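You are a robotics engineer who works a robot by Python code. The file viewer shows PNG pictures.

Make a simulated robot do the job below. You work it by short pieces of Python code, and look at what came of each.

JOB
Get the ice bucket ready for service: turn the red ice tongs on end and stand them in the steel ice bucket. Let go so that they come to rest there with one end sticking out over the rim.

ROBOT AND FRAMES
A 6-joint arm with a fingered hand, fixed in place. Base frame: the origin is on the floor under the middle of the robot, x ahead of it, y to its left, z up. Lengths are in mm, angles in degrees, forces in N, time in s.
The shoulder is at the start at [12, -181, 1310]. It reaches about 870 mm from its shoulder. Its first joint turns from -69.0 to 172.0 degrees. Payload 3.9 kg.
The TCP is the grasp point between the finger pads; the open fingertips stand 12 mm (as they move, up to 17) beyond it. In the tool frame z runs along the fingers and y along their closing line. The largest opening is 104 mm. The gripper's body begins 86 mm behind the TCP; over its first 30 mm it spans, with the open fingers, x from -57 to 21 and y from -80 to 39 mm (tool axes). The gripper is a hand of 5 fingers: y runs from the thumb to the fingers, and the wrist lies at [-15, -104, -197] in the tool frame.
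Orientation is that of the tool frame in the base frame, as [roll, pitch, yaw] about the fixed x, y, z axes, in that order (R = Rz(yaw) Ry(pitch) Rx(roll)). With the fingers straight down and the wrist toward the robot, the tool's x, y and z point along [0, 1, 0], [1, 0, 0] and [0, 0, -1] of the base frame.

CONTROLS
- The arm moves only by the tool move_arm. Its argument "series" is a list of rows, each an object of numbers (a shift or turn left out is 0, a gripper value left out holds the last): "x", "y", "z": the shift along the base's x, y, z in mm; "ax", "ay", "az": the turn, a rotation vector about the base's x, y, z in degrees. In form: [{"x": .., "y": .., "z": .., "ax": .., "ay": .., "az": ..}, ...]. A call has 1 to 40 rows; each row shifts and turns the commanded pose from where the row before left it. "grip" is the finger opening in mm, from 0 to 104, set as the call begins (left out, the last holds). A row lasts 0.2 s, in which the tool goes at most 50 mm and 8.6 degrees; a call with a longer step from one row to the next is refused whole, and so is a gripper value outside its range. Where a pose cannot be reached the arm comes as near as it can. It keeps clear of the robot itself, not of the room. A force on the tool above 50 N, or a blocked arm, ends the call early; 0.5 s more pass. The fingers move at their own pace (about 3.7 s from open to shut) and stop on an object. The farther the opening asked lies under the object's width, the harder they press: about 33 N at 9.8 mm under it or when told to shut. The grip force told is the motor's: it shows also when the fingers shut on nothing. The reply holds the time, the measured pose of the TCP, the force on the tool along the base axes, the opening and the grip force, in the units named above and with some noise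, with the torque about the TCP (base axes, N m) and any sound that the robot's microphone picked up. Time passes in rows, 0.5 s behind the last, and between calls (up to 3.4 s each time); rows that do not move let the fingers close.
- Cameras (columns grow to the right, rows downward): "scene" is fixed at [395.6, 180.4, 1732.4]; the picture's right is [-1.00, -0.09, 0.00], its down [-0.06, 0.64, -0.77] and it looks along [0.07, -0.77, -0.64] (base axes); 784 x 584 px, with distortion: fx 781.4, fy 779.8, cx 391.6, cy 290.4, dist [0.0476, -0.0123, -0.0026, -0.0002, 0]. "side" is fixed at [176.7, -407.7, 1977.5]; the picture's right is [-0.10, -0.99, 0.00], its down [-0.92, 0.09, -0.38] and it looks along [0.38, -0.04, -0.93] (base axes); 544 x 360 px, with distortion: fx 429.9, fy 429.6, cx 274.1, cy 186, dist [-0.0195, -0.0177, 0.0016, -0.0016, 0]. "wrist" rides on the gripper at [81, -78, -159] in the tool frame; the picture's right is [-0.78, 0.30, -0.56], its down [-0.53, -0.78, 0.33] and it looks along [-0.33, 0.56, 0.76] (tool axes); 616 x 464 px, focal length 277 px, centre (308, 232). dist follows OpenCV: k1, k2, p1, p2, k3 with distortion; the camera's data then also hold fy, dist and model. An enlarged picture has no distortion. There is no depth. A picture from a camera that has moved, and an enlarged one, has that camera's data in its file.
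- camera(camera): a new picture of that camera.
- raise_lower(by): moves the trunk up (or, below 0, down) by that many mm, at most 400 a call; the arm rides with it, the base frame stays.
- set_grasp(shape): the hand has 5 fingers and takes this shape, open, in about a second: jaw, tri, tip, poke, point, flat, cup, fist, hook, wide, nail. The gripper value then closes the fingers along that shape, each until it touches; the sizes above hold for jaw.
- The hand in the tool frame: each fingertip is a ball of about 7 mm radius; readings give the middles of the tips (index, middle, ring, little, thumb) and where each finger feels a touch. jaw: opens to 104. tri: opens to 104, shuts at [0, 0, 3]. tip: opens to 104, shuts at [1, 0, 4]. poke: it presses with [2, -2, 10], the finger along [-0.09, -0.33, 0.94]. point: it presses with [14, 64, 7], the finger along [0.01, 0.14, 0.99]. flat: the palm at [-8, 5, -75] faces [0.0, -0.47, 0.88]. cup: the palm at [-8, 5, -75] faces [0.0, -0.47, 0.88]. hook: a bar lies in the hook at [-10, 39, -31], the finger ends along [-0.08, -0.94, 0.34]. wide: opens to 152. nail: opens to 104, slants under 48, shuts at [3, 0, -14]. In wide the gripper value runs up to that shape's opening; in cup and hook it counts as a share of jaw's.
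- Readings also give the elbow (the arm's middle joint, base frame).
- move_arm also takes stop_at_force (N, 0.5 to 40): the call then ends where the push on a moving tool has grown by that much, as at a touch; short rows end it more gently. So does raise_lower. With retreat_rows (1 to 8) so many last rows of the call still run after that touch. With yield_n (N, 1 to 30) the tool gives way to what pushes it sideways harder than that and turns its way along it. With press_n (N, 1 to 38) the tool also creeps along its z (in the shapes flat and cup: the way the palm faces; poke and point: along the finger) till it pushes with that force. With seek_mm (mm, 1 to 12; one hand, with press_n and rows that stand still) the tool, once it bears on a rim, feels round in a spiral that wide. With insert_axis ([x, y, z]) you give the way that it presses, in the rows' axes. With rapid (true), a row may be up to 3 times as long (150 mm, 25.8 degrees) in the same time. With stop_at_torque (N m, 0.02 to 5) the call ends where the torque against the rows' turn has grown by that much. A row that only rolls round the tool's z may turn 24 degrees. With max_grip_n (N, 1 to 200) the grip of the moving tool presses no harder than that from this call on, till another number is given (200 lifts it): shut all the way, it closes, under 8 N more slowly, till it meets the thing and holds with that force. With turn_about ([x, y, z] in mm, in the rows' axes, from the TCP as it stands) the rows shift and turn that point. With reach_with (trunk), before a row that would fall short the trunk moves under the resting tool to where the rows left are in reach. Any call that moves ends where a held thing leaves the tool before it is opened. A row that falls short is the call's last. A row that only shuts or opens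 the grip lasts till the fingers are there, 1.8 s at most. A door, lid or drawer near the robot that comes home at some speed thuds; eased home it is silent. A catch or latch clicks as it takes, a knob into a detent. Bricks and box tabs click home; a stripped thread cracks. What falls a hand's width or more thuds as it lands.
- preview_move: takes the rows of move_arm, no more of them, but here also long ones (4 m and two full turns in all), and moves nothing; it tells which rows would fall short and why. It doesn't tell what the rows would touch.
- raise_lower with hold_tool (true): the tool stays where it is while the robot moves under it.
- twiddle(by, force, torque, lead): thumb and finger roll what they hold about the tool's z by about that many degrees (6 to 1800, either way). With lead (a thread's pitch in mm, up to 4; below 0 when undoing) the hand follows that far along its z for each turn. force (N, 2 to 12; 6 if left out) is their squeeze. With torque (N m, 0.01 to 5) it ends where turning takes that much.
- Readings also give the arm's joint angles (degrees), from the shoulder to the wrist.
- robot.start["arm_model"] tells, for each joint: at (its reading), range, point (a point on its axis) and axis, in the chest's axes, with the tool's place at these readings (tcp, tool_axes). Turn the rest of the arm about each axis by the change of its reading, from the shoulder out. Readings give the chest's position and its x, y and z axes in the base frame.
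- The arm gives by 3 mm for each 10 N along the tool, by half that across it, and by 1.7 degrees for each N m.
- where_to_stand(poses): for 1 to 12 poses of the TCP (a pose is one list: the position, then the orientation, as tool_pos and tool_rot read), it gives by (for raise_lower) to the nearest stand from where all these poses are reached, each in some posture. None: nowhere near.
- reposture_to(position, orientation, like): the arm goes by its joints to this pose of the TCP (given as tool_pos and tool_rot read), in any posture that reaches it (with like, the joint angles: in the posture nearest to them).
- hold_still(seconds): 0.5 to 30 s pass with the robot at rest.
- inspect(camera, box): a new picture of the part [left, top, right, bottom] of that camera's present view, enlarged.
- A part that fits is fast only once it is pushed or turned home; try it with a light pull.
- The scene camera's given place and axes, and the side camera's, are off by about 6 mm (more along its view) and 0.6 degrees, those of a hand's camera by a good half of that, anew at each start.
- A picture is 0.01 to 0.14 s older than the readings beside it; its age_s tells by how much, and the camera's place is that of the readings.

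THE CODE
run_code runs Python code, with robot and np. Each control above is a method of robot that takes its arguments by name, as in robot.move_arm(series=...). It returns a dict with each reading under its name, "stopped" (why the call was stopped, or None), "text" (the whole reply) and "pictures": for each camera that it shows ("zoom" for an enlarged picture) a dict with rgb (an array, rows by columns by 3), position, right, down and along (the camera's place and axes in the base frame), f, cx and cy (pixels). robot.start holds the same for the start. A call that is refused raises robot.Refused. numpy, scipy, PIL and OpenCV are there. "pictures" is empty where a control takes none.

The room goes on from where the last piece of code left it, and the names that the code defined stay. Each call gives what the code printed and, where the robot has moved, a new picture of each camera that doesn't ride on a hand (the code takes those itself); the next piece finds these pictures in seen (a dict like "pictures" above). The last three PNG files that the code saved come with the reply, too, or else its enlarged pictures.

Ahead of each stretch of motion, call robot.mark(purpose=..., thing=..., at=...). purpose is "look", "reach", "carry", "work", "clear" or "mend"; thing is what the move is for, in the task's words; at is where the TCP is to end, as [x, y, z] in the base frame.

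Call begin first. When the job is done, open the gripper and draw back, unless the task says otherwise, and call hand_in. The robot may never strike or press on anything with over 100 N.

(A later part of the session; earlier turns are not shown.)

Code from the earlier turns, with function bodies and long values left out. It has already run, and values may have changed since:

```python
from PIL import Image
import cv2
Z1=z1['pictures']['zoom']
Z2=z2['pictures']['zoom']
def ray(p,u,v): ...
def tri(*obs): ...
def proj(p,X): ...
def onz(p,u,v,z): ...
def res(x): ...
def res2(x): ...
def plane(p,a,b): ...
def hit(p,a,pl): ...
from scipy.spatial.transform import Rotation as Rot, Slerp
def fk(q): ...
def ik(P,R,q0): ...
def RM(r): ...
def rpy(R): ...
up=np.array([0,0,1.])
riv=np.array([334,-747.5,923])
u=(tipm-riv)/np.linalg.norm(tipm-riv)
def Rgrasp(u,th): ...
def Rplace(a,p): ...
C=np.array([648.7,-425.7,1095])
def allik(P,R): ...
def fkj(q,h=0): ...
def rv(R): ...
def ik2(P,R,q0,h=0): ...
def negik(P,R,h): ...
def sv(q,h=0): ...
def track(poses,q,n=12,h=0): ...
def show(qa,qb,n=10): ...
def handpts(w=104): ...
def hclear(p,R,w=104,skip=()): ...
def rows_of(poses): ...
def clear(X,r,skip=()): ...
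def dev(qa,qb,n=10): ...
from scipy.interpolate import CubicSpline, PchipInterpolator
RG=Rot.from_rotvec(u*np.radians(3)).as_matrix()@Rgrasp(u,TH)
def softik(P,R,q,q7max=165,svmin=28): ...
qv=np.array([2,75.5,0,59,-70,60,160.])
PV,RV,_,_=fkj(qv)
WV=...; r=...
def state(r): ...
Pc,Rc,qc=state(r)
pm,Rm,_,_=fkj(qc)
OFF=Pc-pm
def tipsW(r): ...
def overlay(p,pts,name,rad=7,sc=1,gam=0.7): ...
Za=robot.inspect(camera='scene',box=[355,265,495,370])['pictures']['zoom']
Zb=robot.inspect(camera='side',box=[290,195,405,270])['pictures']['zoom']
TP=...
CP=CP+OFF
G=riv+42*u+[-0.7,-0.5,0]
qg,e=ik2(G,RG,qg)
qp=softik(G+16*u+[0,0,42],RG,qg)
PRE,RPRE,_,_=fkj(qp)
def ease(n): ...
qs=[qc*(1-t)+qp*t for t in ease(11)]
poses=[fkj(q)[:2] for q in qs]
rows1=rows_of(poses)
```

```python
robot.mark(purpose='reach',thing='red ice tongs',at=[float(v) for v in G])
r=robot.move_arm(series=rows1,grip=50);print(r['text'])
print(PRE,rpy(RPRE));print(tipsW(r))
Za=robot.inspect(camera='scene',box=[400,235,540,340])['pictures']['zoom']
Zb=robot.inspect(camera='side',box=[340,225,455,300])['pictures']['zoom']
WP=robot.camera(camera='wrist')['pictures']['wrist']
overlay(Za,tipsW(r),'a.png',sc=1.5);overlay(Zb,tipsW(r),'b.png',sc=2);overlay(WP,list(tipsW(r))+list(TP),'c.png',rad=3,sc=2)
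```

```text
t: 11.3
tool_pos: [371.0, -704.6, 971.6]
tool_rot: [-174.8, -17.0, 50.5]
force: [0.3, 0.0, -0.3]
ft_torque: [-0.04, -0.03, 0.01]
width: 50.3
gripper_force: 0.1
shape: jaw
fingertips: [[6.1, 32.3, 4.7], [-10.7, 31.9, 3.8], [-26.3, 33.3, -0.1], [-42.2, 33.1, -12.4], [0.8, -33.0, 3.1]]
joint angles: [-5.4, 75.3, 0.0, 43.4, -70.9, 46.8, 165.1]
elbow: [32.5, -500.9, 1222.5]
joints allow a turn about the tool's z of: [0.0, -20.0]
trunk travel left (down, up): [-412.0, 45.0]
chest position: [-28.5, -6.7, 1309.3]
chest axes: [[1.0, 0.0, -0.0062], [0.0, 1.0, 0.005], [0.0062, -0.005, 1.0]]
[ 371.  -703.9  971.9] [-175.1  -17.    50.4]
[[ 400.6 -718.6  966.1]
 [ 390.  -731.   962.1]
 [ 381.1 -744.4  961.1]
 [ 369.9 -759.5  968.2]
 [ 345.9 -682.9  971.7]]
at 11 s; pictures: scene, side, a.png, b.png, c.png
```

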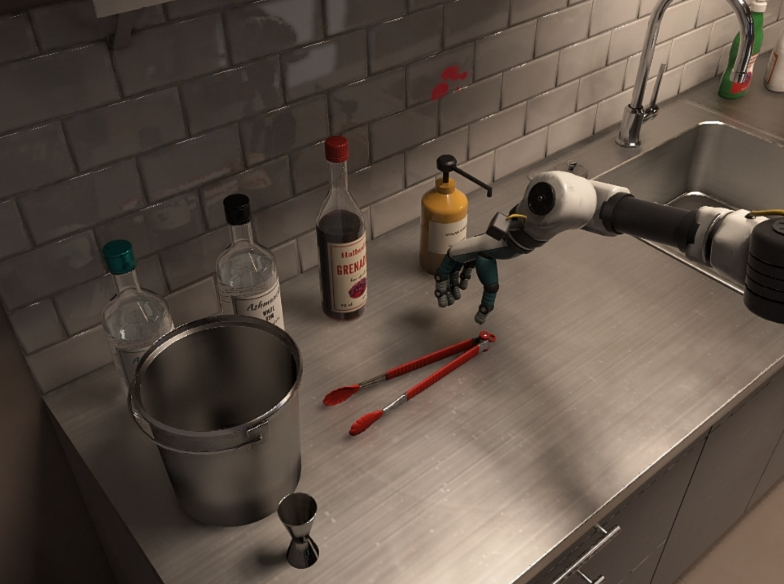

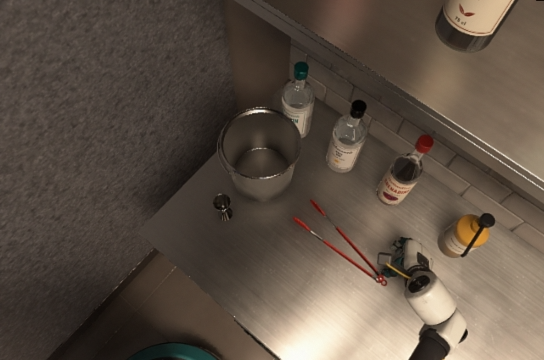

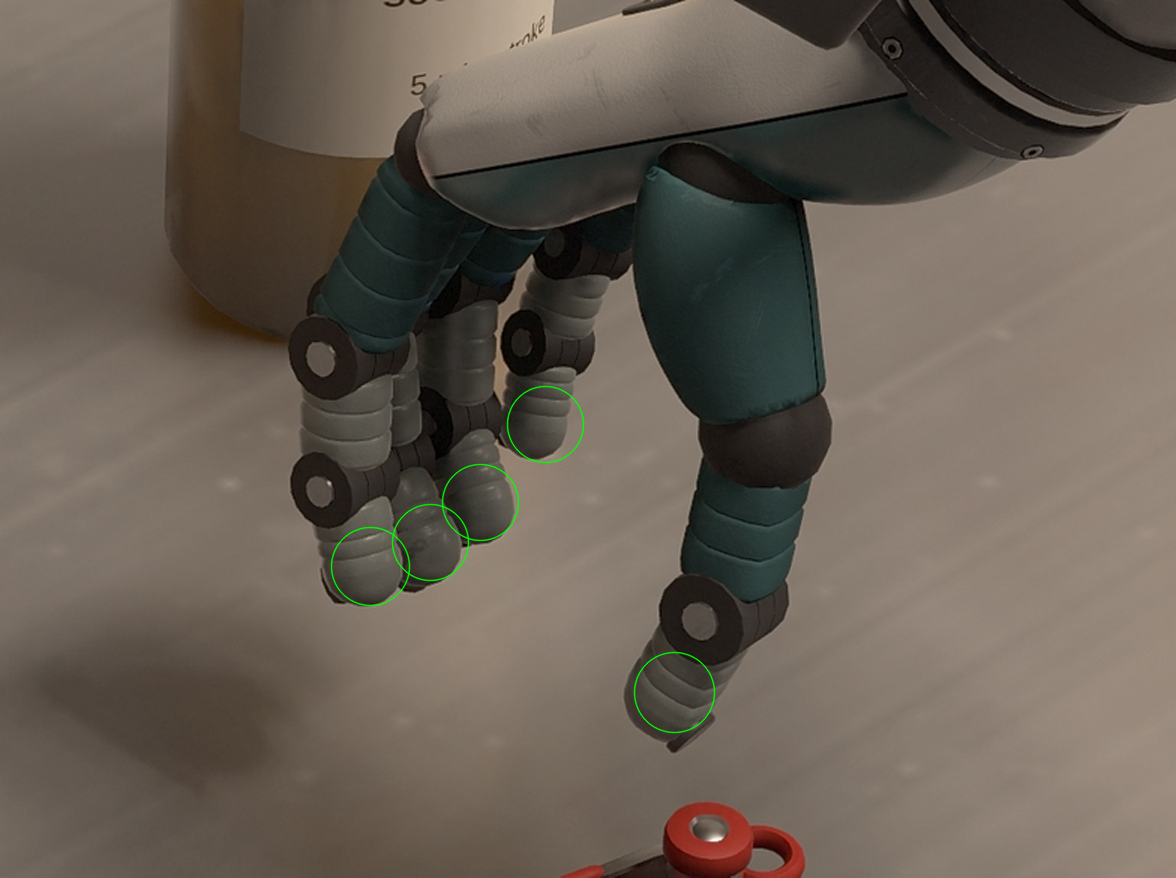

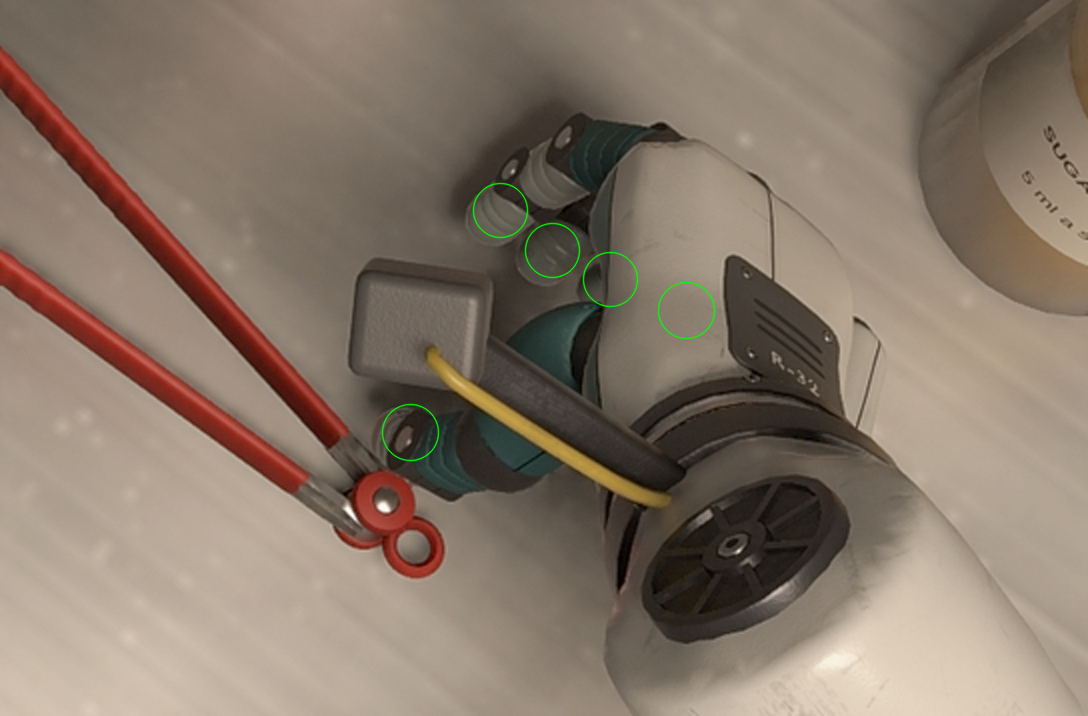

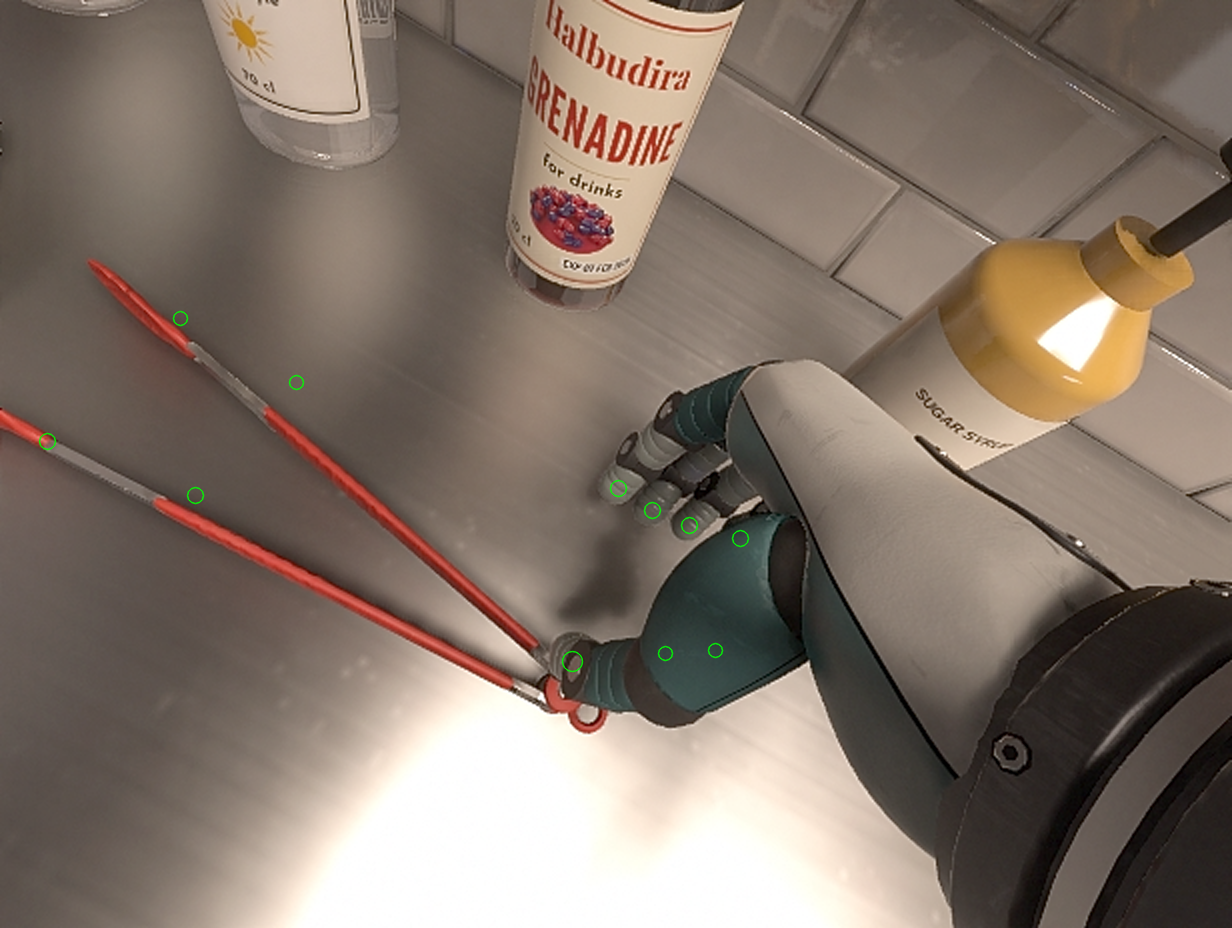

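```python
Z1b=robot.inspect(camera='scene',box=[315,305,505,450])['pictures']['zoom']
Z2b=robot.inspect(camera='side',box=[275,190,410,295])['pictures']['zoom']
Image.fromarray(Z1b['rgb']).save('a.png');Image.fromarray(Z2b['rgb']).resize((1088,Z2b['rgb'].shape[0]*2),Image.LANCZOS).save('b.png')
print(tri((Za,709/1.5,828/1.5),(Zb,386/2,501/2)))
```

```text
(array([ 336. , -682.7,  939.5]), [1.4958769265610898, 1.4958769265609833])
at 11 s; pictures: a.png, b.png
```

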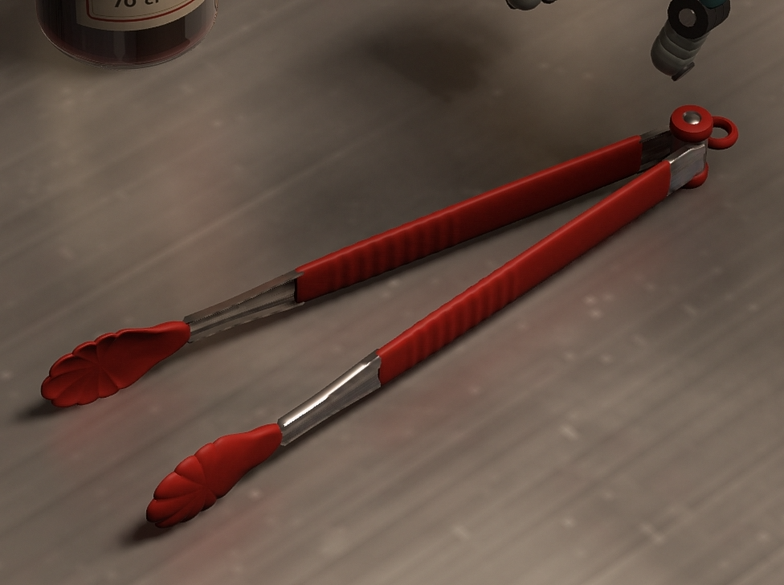

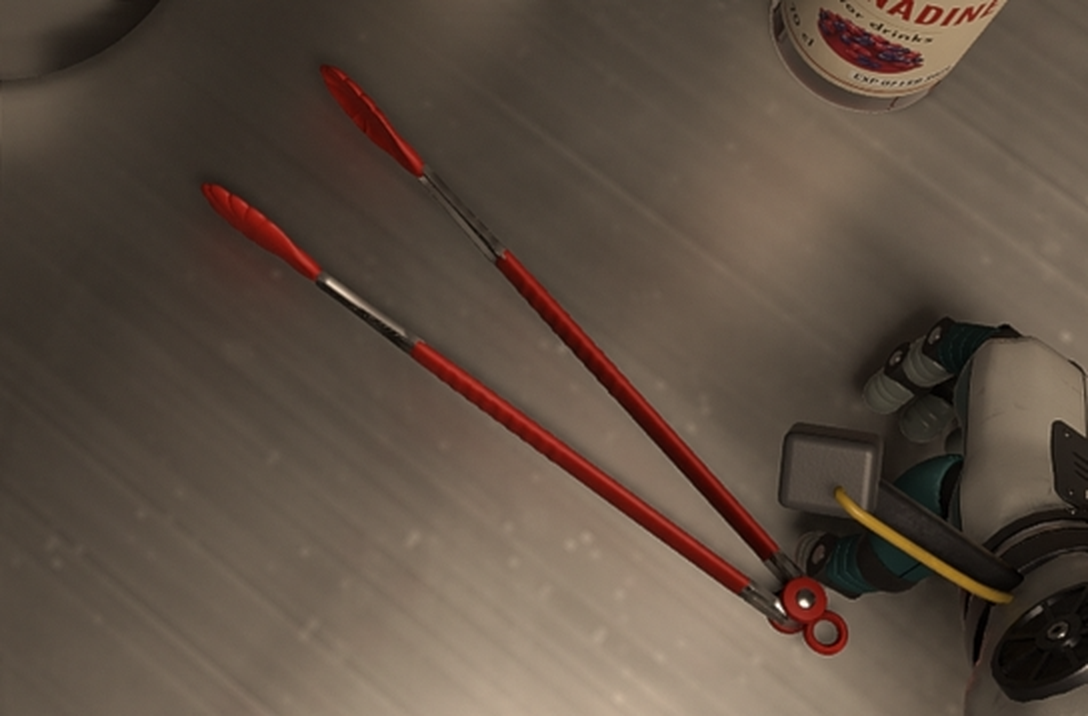

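```python
M={}
for n,a,b in [('rivet',(692,118),(805,599)),('tipfar',(42,390),(324,68)),('tipnear',(149,519),(204,187)),('farsleeve',(300,269),(505,253)),('nearsleeve',(378,349),(419,344)),('farsl2',(639,135),(775,552)),('nearsl2',(667,160),(749,582))]:
    M[n],e=tri((Z1b,*a),(Z2b,b[0]/2,b[1]/2));print(n,M[n],np.round(e,1))
riv=M['rivet'].copy();u=(M['tipfar']+M['tipnear'])/2-riv;u[2]=0;print(np.linalg.norm(u));u/=np.linalg.norm(u);print(np.degrees(np.arctan2(u[1],u[0])))
Pc,Rc,qc=state(r)
G=riv+42*u+[0,-1,0];G[2]=929
for h in (0,44):
  for th in (16,20,24):
    for ro in (0,3,8):
        R=Rot.from_rotvec(u*np.radians(ro)).as_matrix()@Rgrasp(u,th)
        q,e=ik2(G,R,qc,h);print(h,th,ro,q,round(e,1),round(sv(q,h)))
```

```text
rivet [ 336.  -682.5  939.5] [1.4 1.4]
tipfar [ 557.1 -542.   922.7] [1.4 1.4]
tipnear [ 513.7 -490.4  921.4] [0.7 0.7]
farsleeve [ 473.6 -597.9  933.2] [1.1 1.1]
nearsleeve [ 442.7 -561.1  934.2] [1.6 1.6]
farsl2 [ 354.7 -676.5  934.6] [1.9 1.9]
nearsl2 [ 344.7 -665.4  933.6] [1.3 1.3]
259.66172890637887
39.816605602356326
0 16 0 [-50.3  91.2   0.   67.  -32.7   6.3 172. ] 14.9 -8
0 16 3 [-51.4  92.8   0.   65.7 -30.3   9.9 172. ] 12.6 -11
0 16 8 [-53.9  95.7   0.   63.4 -25.8  15.8 172. ] 8.1 -17
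0 20 0 [-44.7  86.5   0.   66.2 -36.5   9.  172. ] 11.2 -4
0 20 3 [-46.2  88.3   0.   65.2 -33.6  12.1 172. ] 8.3 -7
0 20 8 [-49.4  91.6   0.   63.6 -28.3  17.  172. ] 3.0 -13
0 24 0 [-41.4  82.7   0.   65.9 -31.2  10.4 164.6] 10.3 0
0 24 3 [-40.6  83.5   0.   63.9 -36.2  15.  170.9] 6.5 0
0 24 8 [-44.7  87.3   0.   63.1 -29.8  18.8 170.7] 0.0 -7
44 16 0 [-54.   89.4   0.   77.   -0.1  -6.  139. ] 12.9 0
44 16 3 [-14.1  66.8   0.   49.8 -71.4  29.3 172. ] 34.7 52
44 16 8 [  1.1  63.2   0.   39.1 -84.2  42.7 172. ] 35.5 50
44 20 0 [-45.3  82.7   0.   68.6 -39.7   4.8 172. ] 17.3 1
44 20 3 [-20.2  68.6   0.   53.7 -63.2  25.1 172. ] 23.6 45
44 20 8 [ -4.5  64.2   0.   42.2 -76.   39.5 172. ] 27.4 50
44 24 0 [-25.2  69.6   0.   58.2 -57.2  18.1 172. ] 7.1 36
44 24 3 [-21.1  68.4   0.   54.5 -59.7  24.1 172. ] 12.1 43
44 24 8 [ -9.4  65.    0.   45.2 -68.6  36.6 172. ] 18.5 49
at 11 s; pictures: none, as the robot has not moved
```

```python
def U(y): return np.array([np.cos(np.radians(y)),np.sin(np.radians(y)),0])
def RGf(y,th,ro): return Rot.from_rotvec(U(y)*np.radians(ro)).as_matrix()@Rgrasp(U(y),th)
for h in (0,43):
  for y in (47,50,53):
    for th,ro in ((16,0),(16,3),(19,0),(19,3),(22,0),(22,3)):
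        R=RGf(y,th,ro)
        q,e=ik2(G,R,[-5,65,0,45,-70,35,160],h);q2,e2_=ik2(G+[0,0,25],R,q,h);print(h,y,th,ro,q,round(e,1),round(sv(q,h)),'|',q2,round(e2_,1),round(sv(q2,h)))
```

```text
0 47 16 0 [-39.1  84.9   0.   63.7 -47.7  15.6 171.8] 6.6 0 | [-37.   86.3   0.   61.7 -47.7  19.7 172. ] 19.8 -3
0 47 16 3 [-40.7  86.8   0.   63.1 -45.1  18.3 172. ] 2.2 -4 | [-38.2  87.8   0.   60.9 -45.4  22.6 172. ] 15.1 -6
0 47 19 0 [-39.9  83.6   0.   64.1 -36.7  15.1 162. ] 6.0 0 | [-36.   84.4   0.   61.3 -42.6  20.4 167. ] 19.3 0
0 47 19 3 [-38.6  84.2   0.   62.4 -41.5  19.5 167.4] 1.6 0 | [-34.5  84.9   0.   59.9 -46.4  24.7 171.1] 14.1 0
0 47 22 0 [-40.3  82.3   0.   64.5 -26.9  15.2 153.3] 5.1 0 | [-36.9  83.4   0.   61.4 -33.3  20.2 159.2] 18.4 0
0 47 22 3 [-39.5  83.2   0.   62.6 -32.6  19.3 160. ] 0.8 0 | [-35.6  84.    0.   59.8 -38.   24.4 164.6] 13.5 0
0 50 16 0 [-39.   84.2   0.   63.5 -41.8  16.8 163.2] 4.6 0 | [-34.8  85.    0.   60.9 -47.2  22.  167.4] 17.5 0
0 50 16 3 [-35.3  83.7   0.   61.5 -50.   22.5 169.7] 0.0 3 | [-33.4  85.4   0.   59.8 -50.6  26.3 170.9] 12.0 0
0 50 19 0 [-39.6  83.1   0.   63.7 -32.2  16.8 154.8] 3.7 0 | [-35.8  83.9   0.   60.8 -38.2  21.9 160. ] 16.7 0
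0 50 19 3 [-32.7  81.    0.   60.1 -47.4  24.3 165.8] 0.0 9 | [-34.5  84.5   0.   59.4 -42.6  26.  164.8] 11.4 0
0 50 22 0 [-40.   82.    0.   64.  -23.6  17.3 147.4] 2.3 0 | [-36.6  83.    0.   60.8 -29.9  22.3 153.3] 15.4 0
0 50 22 3 [-30.4  78.7   0.   58.7 -44.6  26.2 162.2] 0.0 13 | [-35.5  83.7   0.   59.3 -35.   26.1 159. ] 10.3 0
0 53 16 0 [-38.8  83.7   0.   63.2 -37.1  18.2 155.7] 2.4 0 | [-34.8  84.5   0.   60.5 -42.6  23.4 160.3] 15.1 0
0 53 16 3 [-27.9  79.7   0.   58.8 -56.5  28.  167.4] 0.0 15 | [-33.4  85.    0.   59.3 -46.8  27.4 164.6] 9.5 0
0 53 19 0 [-39.3  82.7   0.   63.3 -28.7  18.7 148.7] 1.0 0 | [-35.7  83.6   0.   60.3 -34.6  23.7 153.9] 13.7 0
0 53 19 3 [-26.5  77.8   0.   57.3 -52.5  29.5 163.3] 0.0 18 | [-34.4  84.2   0.   58.9 -39.4  27.5 159.1] 8.4 0
0 53 22 0 [-34.9  79.4   0.   61.  -31.2  22.4 148.6] 0.0 7 | [-36.5  82.8   0.   60.2 -27.2  24.4 148.2] 12.0 0
0 53 22 3 [-24.7  75.9   0.   55.6 -49.4  31.4 159.8] 0.0 21 | [-35.3  83.4   0.   58.7 -32.5  27.9 154.1] 6.9 0
43 47 16 0 [-19.4  69.8   0.   55.6 -70.4  25.1 172. ] 8.6 46 | [-38.7  82.8   0.   64.4 -49.9  14.3 172. ] 3.6 4
43 47 16 3 [-13.7  68.1   0.   51.7 -74.6  31.7 172. ] 11.1 50 | [-54.8  92.4   0.   70.2  -2.7   7.  139.8] 0.0 -9
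43 47 19 0 [-19.9  69.6   0.   55.9 -67.9  24.7 171.9] 0.0 45 | [-30.5  77.3   0.   61.  -54.9  19.6 170.8] 0.0 19
43 47 19 3 [-15.3  68.3   0.   52.5 -71.1  30.7 172. ] 3.1 49 | [-27.1  76.3   0.   58.5 -58.2  25.2 172. ] 4.8 24
43 47 22 0 [-19.6  68.2   0.   54.6 -60.7  25.1 165.5] 0.0 44 | [-29.8  75.5   0.   60.2 -48.1  20.3 164.1] 0.0 20
43 47 22 3 [-15.5  67.6   0.   51.8 -66.2  30.7 168.9] 0.0 48 | [-23.8  73.9   0.   56.6 -57.6  27.4 170.1] 0.0 29
43 50 16 0 [-18.3  69.7   0.   55.5 -71.8  26.6 170.9] 0.0 47 | [-27.9  77.    0.   60.2 -61.   22.3 171.3] 0.0 23
43 50 16 3 [-13.6  68.6   0.   52.6 -76.   32.6 172. ] 1.0 50 | [-22.3  75.    0.   56.9 -65.9  29.2 172. ] 4.2 31
43 50 19 0 [-18.   68.4   0.   54.1 -65.   27.2 164.9] 0.0 46 | [-27.3  75.3   0.   59.1 -54.3  23.  164.9] 0.0 24
43 50 19 3 [-13.6  67.7   0.   51.2 -70.4  32.8 167.7] 0.0 49 | [-21.2  73.7   0.   55.8 -63.   30.  169.7] 0.0 32
43 50 22 0 [-17.3  67.    0.   52.5 -59.   28.2 159.5] 0.0 45 | [-26.3  73.6   0.   57.8 -48.8  24.3 159.5] 0.0 25
43 50 22 3 [-13.1  66.5   0.   49.5 -65.   33.6 163.2] 0.0 48 | [-20.6  72.3   0.   54.4 -57.7  30.9 165. ] 0.0 33
43 53 16 0 [-16.5  68.6   0.   53.8 -68.9  28.9 164. ] 0.0 47 | [-25.1  75.3   0.   58.4 -59.5  25.2 164.9] 0.0 27
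43 53 16 3 [-12.   67.8   0.   51.  -74.2  34.6 166.4] 0.0 50 | [-18.9  73.5   0.   55.3 -67.6  32.3 168.7] 0.0 35
43 53 19 0 [-15.8  67.3   0.   52.  -63.1  30.  158.8] 0.0 47 | [-24.1  73.6   0.   57.  -54.2  26.6 159.7] 0.0 28
43 53 19 3 [-11.4  66.7   0.   49.1 -69.   35.5 162. ] 0.0 49 | [-18.2  72.2   0.   53.7 -62.5  33.2 164.3] 0.0 35
43 53 22 0 [-14.7  66.    0.   50.1 -58.1  31.7 154.3] 0.0 46 | [-22.7  71.9   0.   55.3 -49.8  28.4 155.3] 0.0 30
43 53 22 3 [-10.4  65.5   0.   47.  -64.4  36.8 157.9] 0.0 48 | [-17.2  70.8   0.   51.9 -58.2  34.5 160.3] 0.0 36
at 11 s; pictures: none, as the robot has not moved
```

```python
TH=18;RG=RGf(51,TH,1)
G=riv+45*u+[0,-1.5,0];G[2]=927
robot.mark(purpose='reach',thing='red ice tongs',at=[float(v) for v in G])
r=robot.raise_lower(by=43,hold_tool=True);print(r['text'])
Pc,Rc,qc=state(r)
pm,Rm,_,_=fkj(qc);CP=CP+Pc-pm;print('off',Pc-pm)
ROV=RGf(52,19,4);POV=G+[4,1,27]
def spline(keys,ts,tt):
    Ps=PchipInterpolator(ts,np.array([k[0] for k in keys]))
    Rs=PchipInterpolator(ts,np.array([Rot.from_matrix(k[1]@keys[0][1].T).as_rotvec() for k in keys]))
    return [(Ps(t),Rot.from_rotvec(Rs(t)).as_matrix()@keys[0][1]) for t in tt]
poses=spline([(Pc,Rc),(G+[4,-16,36],ROV),(POV,ROV),(G,RG)],[0,.4,.62,1],ease(12))
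q=qc
for P,R in poses:
    q,e=ik2(P,R,q);print(P,q,round(e,1),round(sv(q)))
print(robot.preview_move(series=rows_of(poses))['text'])
```

```text
t: 12.7
tool_pos: [371.5, -703.8, 970.7]
tool_rot: [-174.8, -17.1, 50.5]
force: [0.1, -0.3, 0.9]
ft_torque: [0.02, 0.01, 0.0]
width: 50.3
gripper_force: 0.0
shape: jaw
fingertips: [[6.1, 32.3, 4.7], [-10.7, 31.9, 3.8], [-26.3, 33.3, -0.1], [-42.2, 33.1, -12.4], [0.8, -33.0, 3.1]]
joint angles: [3.5, 67.8, 0.0, 36.6, -79.0, 47.7, 159.9]
elbow: [47.8, -488.4, 1225.4]
trunk travel left (down, up): [-455.0, 2.0]
chest position: [-30.1, -6.5, 1351.3]
chest axes: [[1.0, 0.0, 0.0001], [0.0, 1.0, 0.0049], [-0.0001, -0.0049, 1.0]]
off [ 2.1  0.2 43.5]
[ 371.5 -703.8  970.7] [  3.6  67.6   0.   36.1 -78.2  47.8 159.3] 0.0 39
[ 371.7 -702.1  970.6] [  2.8  67.8   0.   36.9 -77.6  47.4 159.7] 0.0 39
[ 372.4 -697.6  970. ] [  0.5  68.3   0.   38.8 -75.8  46.2 160.6] 0.0 40
[ 373.3 -690.8  968.8] [ -2.7  68.9   0.   41.4 -73.5  44.3 161.8] 0.0 40
[ 374.1 -682.4  966.6] [ -6.3  69.6   0.   44.5 -71.   42.  163.2] 0.0 40
[ 374.5 -673.1  963.6] [ -9.9  70.4   0.   47.7 -69.   39.5 164.8] 0.0 40
[ 374.5 -661.5  959.6] [-13.9  71.5   0.   51.4 -67.5  36.5 167.1] 0.0 38
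[ 374.5 -654.2  953.8] [-15.3  71.4   0.   53.  -67.8  35.1 168.3] 0.0 39
[ 374.  -654.2  947.1] [-14.5  70.2   0.   52.5 -68.7  34.6 167.7] 0.0 42
[ 372.9 -654.4  939.9] [-14.8  69.4   0.   52.6 -68.9  33.1 167.1] 0.0 45
[ 371.8 -654.7  933.4] [-15.3  68.6   0.   52.8 -68.8  31.3 166.5] 0.0 47
[ 370.9 -655.   928.8] [-15.6  68.    0.   52.9 -68.8  30.1 166. ] 0.0 48
[ 370.5 -655.2  927. ] [-15.7  67.8   0.   52.9 -68.8  29.6 165.7] 0.0 49
every row is in reach
fingertips at the last pose, as now bent (base frame): [[399.0, -670.0, 925.0], [389.0, -682.0, 920.0], [379.0, -696.0, 919.0], [369.0, -710.0, 926.0], [345.0, -633.0, 925.0]]
at 13 s; pictures: scene, side
```

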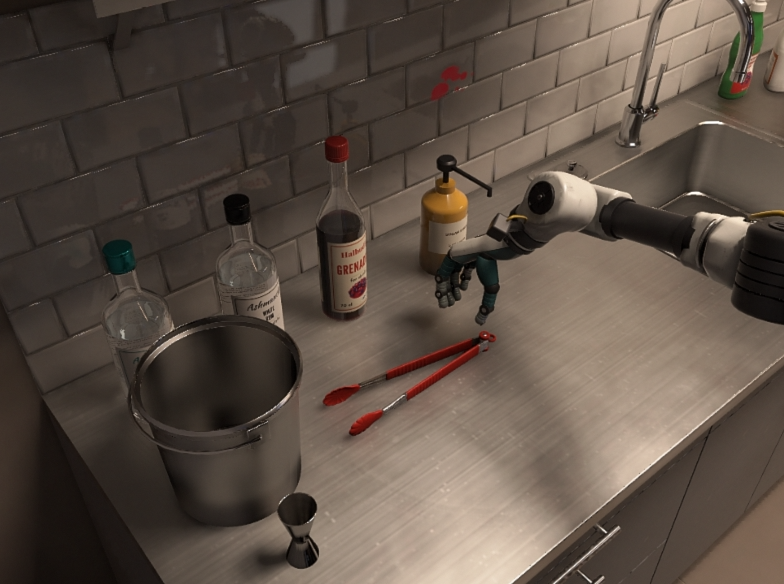

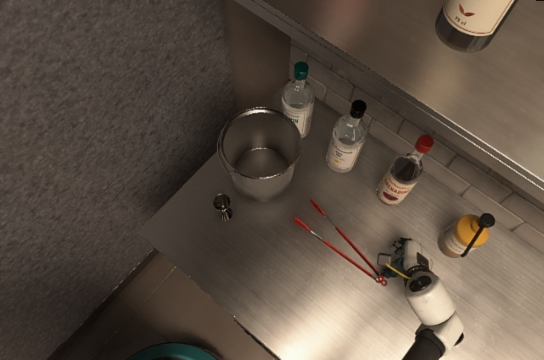

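```python
r=robot.move_arm(series=rows_of(poses),stop_at_force=6);print(r['text']);print(tipsW(r))
Za=robot.inspect(camera='scene',box=[395,285,535,390])['pictures']['zoom']
WP=robot.inspect(camera='wrist',box=[230,170,430,370])['pictures']['zoom']
overlay(Za,[],'a.png',sc=1.3);overlay(WP,[],'c.png',sc=1.3)
```

```text
t: 17.2
tool_pos: [368.9, -653.5, 928.6]
tool_rot: [-179.2, -17.8, 50.5]
force: [0.2, 0.2, -0.3]
ft_torque: [-0.01, -0.01, -0.02]
width: 50.3
gripper_force: 0.1
shape: jaw
fingertips: [[6.1, 32.3, 4.7], [-10.7, 31.9, 3.8], [-26.3, 33.3, -0.1], [-42.2, 33.1, -12.4], [0.8, -33.0, 3.1]]
joint angles: [-16.9, 68.6, 0.0, 54.0, -69.2, 28.7, 167.1]
elbow: [0.6, -487.3, 1226.5]
joints allow a turn about the tool's z of: [0.0, -40.0]
trunk travel left (down, up): [-455.0, 2.0]
chest position: [-30.4, -6.2, 1351.1]
chest axes: [[1.0, 0.0, 0.0002], [0.0, 1.0, 0.0048], [-0.0002, -0.0048, 1.0]]
[[ 398.5 -668.3  925.6]
 [ 387.8 -680.6  921.3]
 [ 378.7 -693.9  920.2]
 [ 366.7 -708.5  927.1]
 [ 344.4 -631.3  926.3]]
at 17 s; pictures: scene, side, a.png, c.png
```

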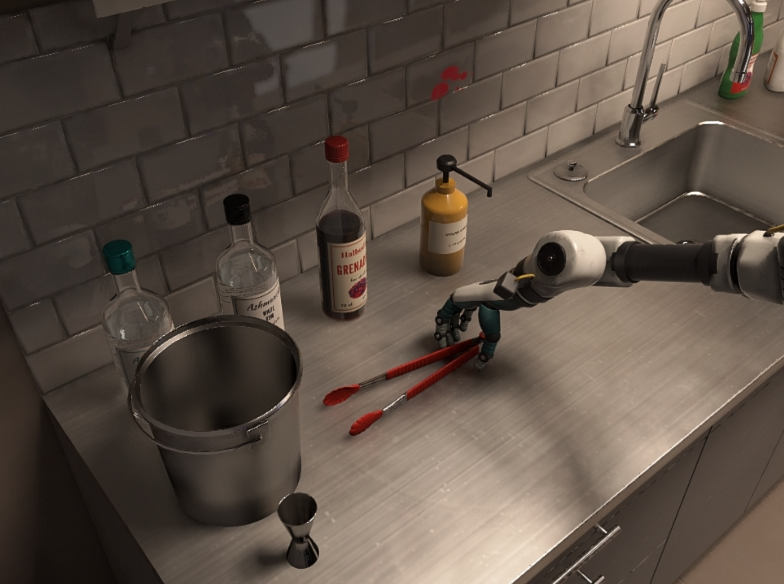

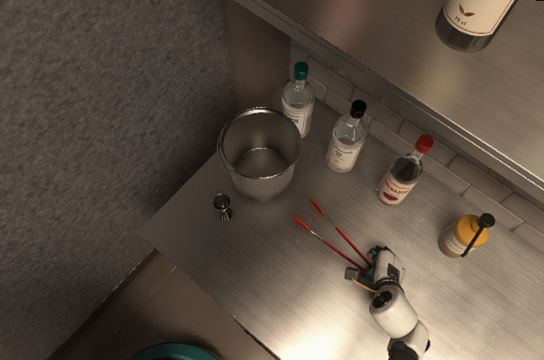

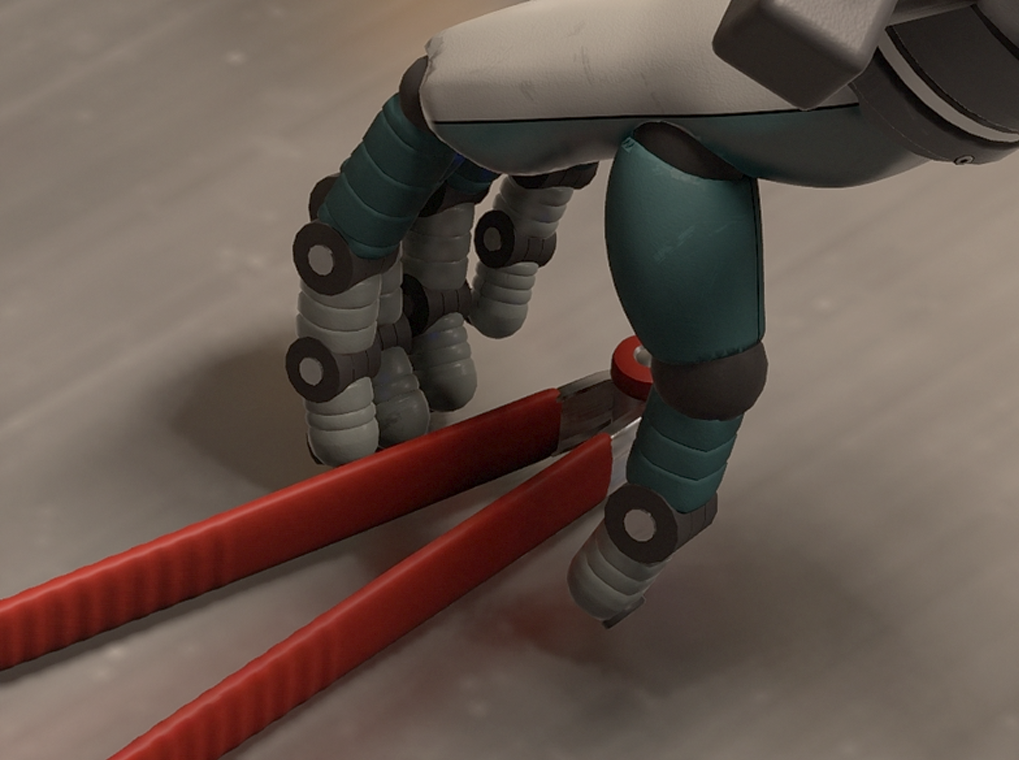

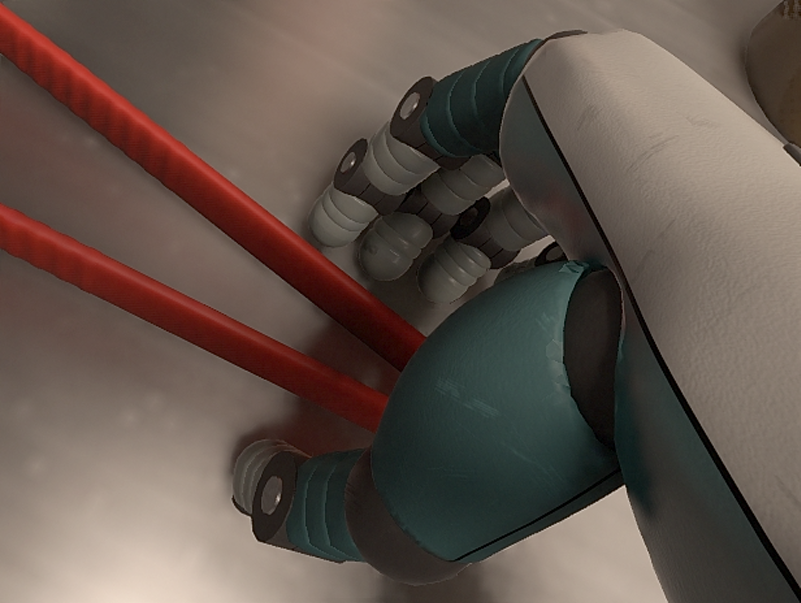

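```python
r=robot.move_arm(series=[{'x':0.5,'y':-0.5,'z':-0.8}]*2+[{}]*9,grip=0,max_grip_n=28);print(r['text']);print(tipsW(r))
Za=robot.inspect(camera='scene',box=[325,290,535,447])['pictures']['zoom']
WP=robot.camera(camera='wrist')['pictures']['wrist']
overlay(Za,[],'a.png',sc=1.5);overlay(WP,[],'c.png',sc=2)
```

```text
t: 19.8
tool_pos: [371.6, -656.6, 927.6]
tool_rot: [-179.2, -17.6, 50.4]
force: [0.2, -0.3, 0.6]
mean force: [0.64, -0.65, 2.24]
ft_torque: [-0.08, 0.04, -0.02]
width: 12.9
gripper_force: 27.9
shape: jaw
fingertips: [[7.4, 14.9, 2.7], [-11.2, 11.0, 3.5], [-26.5, 8.9, 0.5], [-43.4, 11.2, -12.2], [2.2, -10.2, 1.9]]
touch: [[7.6, 11.0, 2.5], [-10.2, 7.6, 2.4], [-28.9, 5.0, 4.5], -, [1.3, -6.2, 0.7]]
joint angles: [-14.9, 67.6, 0.0, 52.6, -70.9, 29.6, 166.9]
elbow: [7.4, -485.7, 1223.8]
joints allow a turn about the tool's z of: [0.0, -40.0]
trunk travel left (down, up): [-455.0, 2.0]
chest position: [-30.5, -6.0, 1351.1]
chest axes: [[1.0, -0.0001, 0.0003], [0.0001, 1.0, 0.0045], [-0.0003, -0.0045, 1.0]]
[[ 388.1 -660.   927.1]
 [ 373.9 -671.   920.7]
 [ 362.5 -681.6  919. ]
 [ 351.7 -698.5  926. ]
 [ 365.4 -648.1  926.6]]
at 20 s; pictures: scene, side, a.png, c.png
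```

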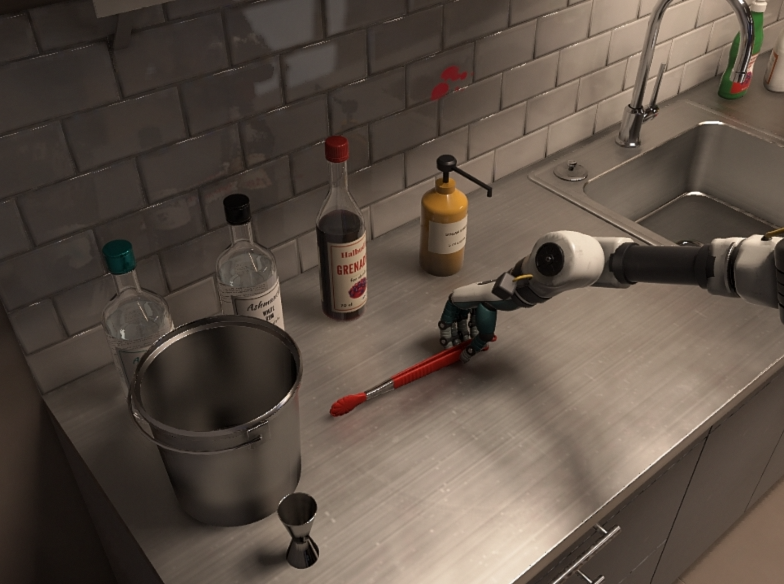

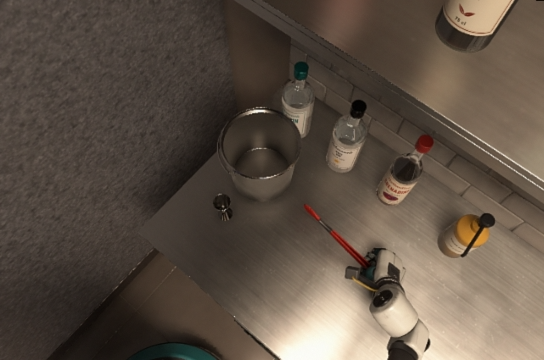

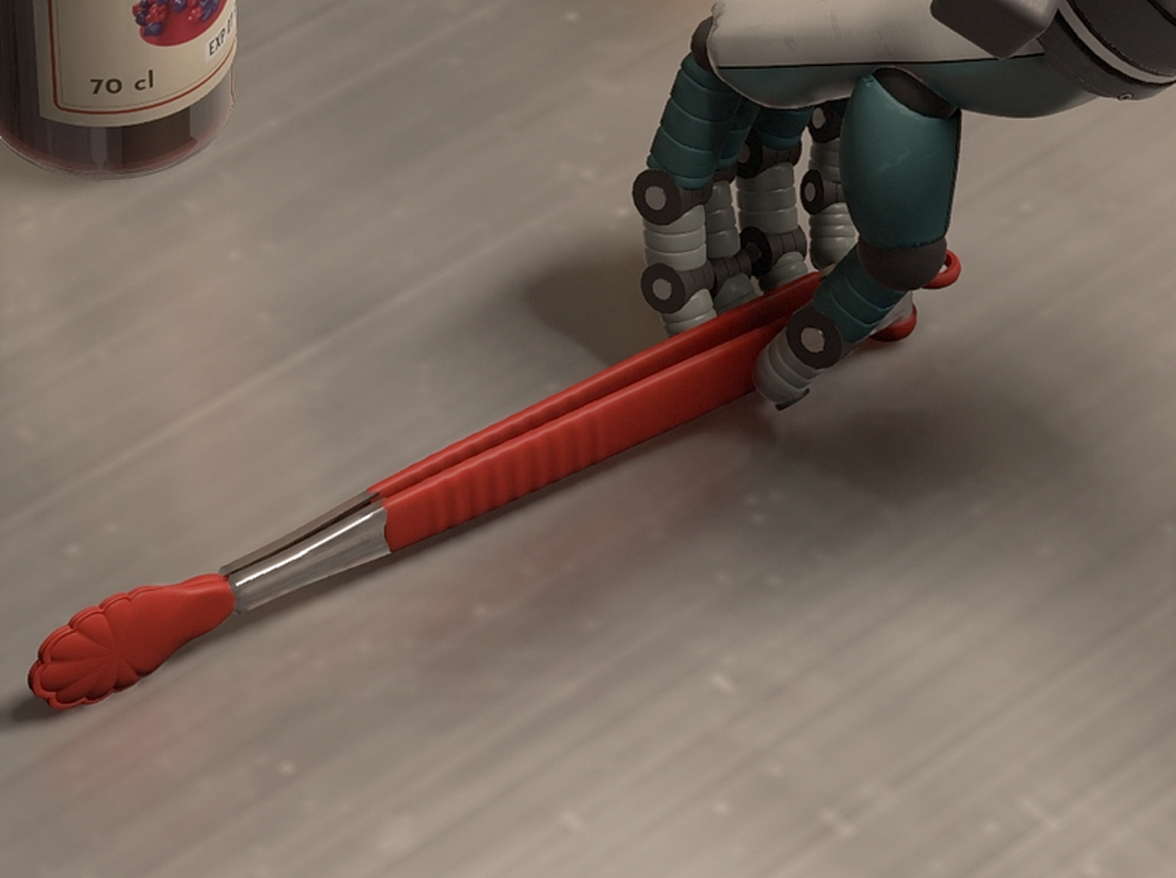

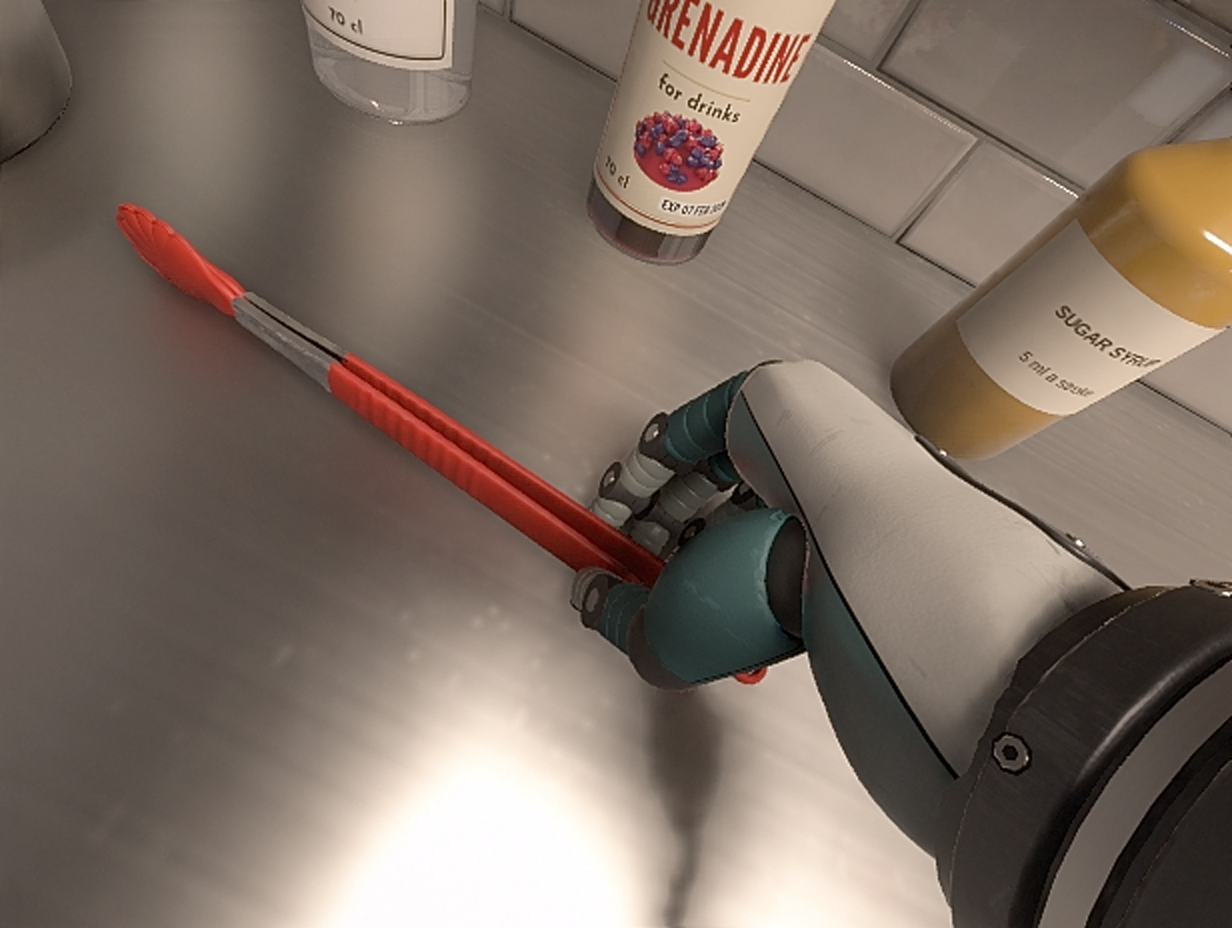

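```python
Pc,Rc,qc=state(r)
Zb=robot.inspect(camera='side',box=[275,190,410,295])['pictures']['zoom']
def redmask(p):
    a=p['rgb'].astype(int);return (a[...,0]>1.9*a[...,1])&(a[...,0]>1.9*a[...,2])&(a[...,0]>45)
m=redmask(Zb);ys,xs=np.nonzero(m[:, :300]);k=np.argmin(xs*.7+ys*.7);print(xs[k],ys[k])
tip,e=tri((Za,30/1.5,688/1.5),(Zb,xs[k],ys[k]),(WP,121/2,208/2));print(tip,e)
tipT=Rc.T@(tip-Pc);print('tip in tool',tipT,np.linalg.norm(tipT))
WG=WP
pm,Rm,_,_=fkj(qc);print(Pc-pm,np.degrees(rv(Rc@Rm.T)))
CA=Rot.from_matrix(np.array(r['chest axes']).T).as_matrix();CP=CP+Pc-fkj(qc)[0];print(np.degrees(rv(Rc@fkj(qc)[1].T)))
# tongs frame in the tool: axis to the tips, hinge axis (was vertical)
gT=np.array([0,2,3.]);dT=(tipT-gT)/np.linalg.norm(tipT-gT);nT=Rc.T@-up;nT-=dT*(nT@dT);nT/=np.linalg.norm(nT)
FT=np.stack([dT,np.cross(nT,dT),nT],1)
def Rlean(a,L): return Rplace(a,L)@FT.T
for a in (-40,-30,-20,-10,0):
    hd=U(a);RP=Rlean(a,17);T=C+16*hd;T[2]=912;PP=T-RP@tipT
    qpl,e=ik2(PP,RP,[47,37.8,0,53,-114,52,68])
    RO=Rlean(a,8);PO=C-15*hd+[0,0,25]-RO@tipT
    qo,e_=ik2(PO,RO,qpl)
    print(a,PP,qpl,round(e),round(sv(qpl)),hclear(PP,RP,50,('bucket',)),'cam',PP+RP@[81,-78,-159],'|',PO,qo,round(e_),hclear(PO,RO,20))
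```

```text
139 49
[ 546.1 -523.2  924.1] [1.1780117261790102, 1.3916289887690543, 2.443426826152455]
tip in tool [203.   50.3  67.3] 219.6724365237818
[0.4 0.9 1.9] [ 0.2 -0.2 -0. ]
[0.2 0.1 0. ]
-40 [ 706.9 -476.8 1122.9] [  53.    33.5    0.    45.  -135.9   52.2   72.2] 0 77 (34, 'gin') cam [ 523.1 -427.3 1164. ] | [ 657.3 -435.2 1337.9] [  60.    37.6    0.    75.8 -144.5   76.6   88.7] 0 (72, 'shelf')
-30 [ 714.9 -465.9 1122.9] [  56.5   33.2    0.    36.6 -125.9   54.5   55.6] 0 65 (40, 'gin') cam [ 525.3 -449.1 1164. ] | [ 658.9 -433.5 1337.9] [  60.4   39.9    0.    70.7 -132.5   75.4   77.8] 0 (68, 'shelf')
-20 [ 720.9 -453.8 1122.9] [  62.2   32.6    0.    25.1 -119.1   58.4   39.2] 0 46 (35, 'gin') cam [ 531.2 -470.1 1164. ] | [ 660.1 -431.7 1337.9] [  62.    40.9    0.    64.  -122.3   76.7   65.7] 0 (53, 'shelf')
-10 [ 724.7 -440.8 1122.9] [  74.8   31.7    0.     2.  -116.3   60.8   18.8] 2 3 (35, 'gin') cam [ 540.7 -489.9 1164. ] | [ 660.9 -429.6 1337.9] [  65.3   41.     0.    55.4 -114.8   80.5   53.1] 0 (31, 'shelf')
0 [ 726.2 -427.4 1122.9] [  74.7   31.9    0.     2.  -115.3   67.5   12.3] 18 3 (40, 'gin') cam [ 553.5 -507.6 1164. ] | [ 661.4 -427.4 1337.9] [  70.8   40.2    0.    44.1 -110.9   86.4   40.2] 0 (10, 'shelf')
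at 20 s; pictures: 040_zoom.png
```

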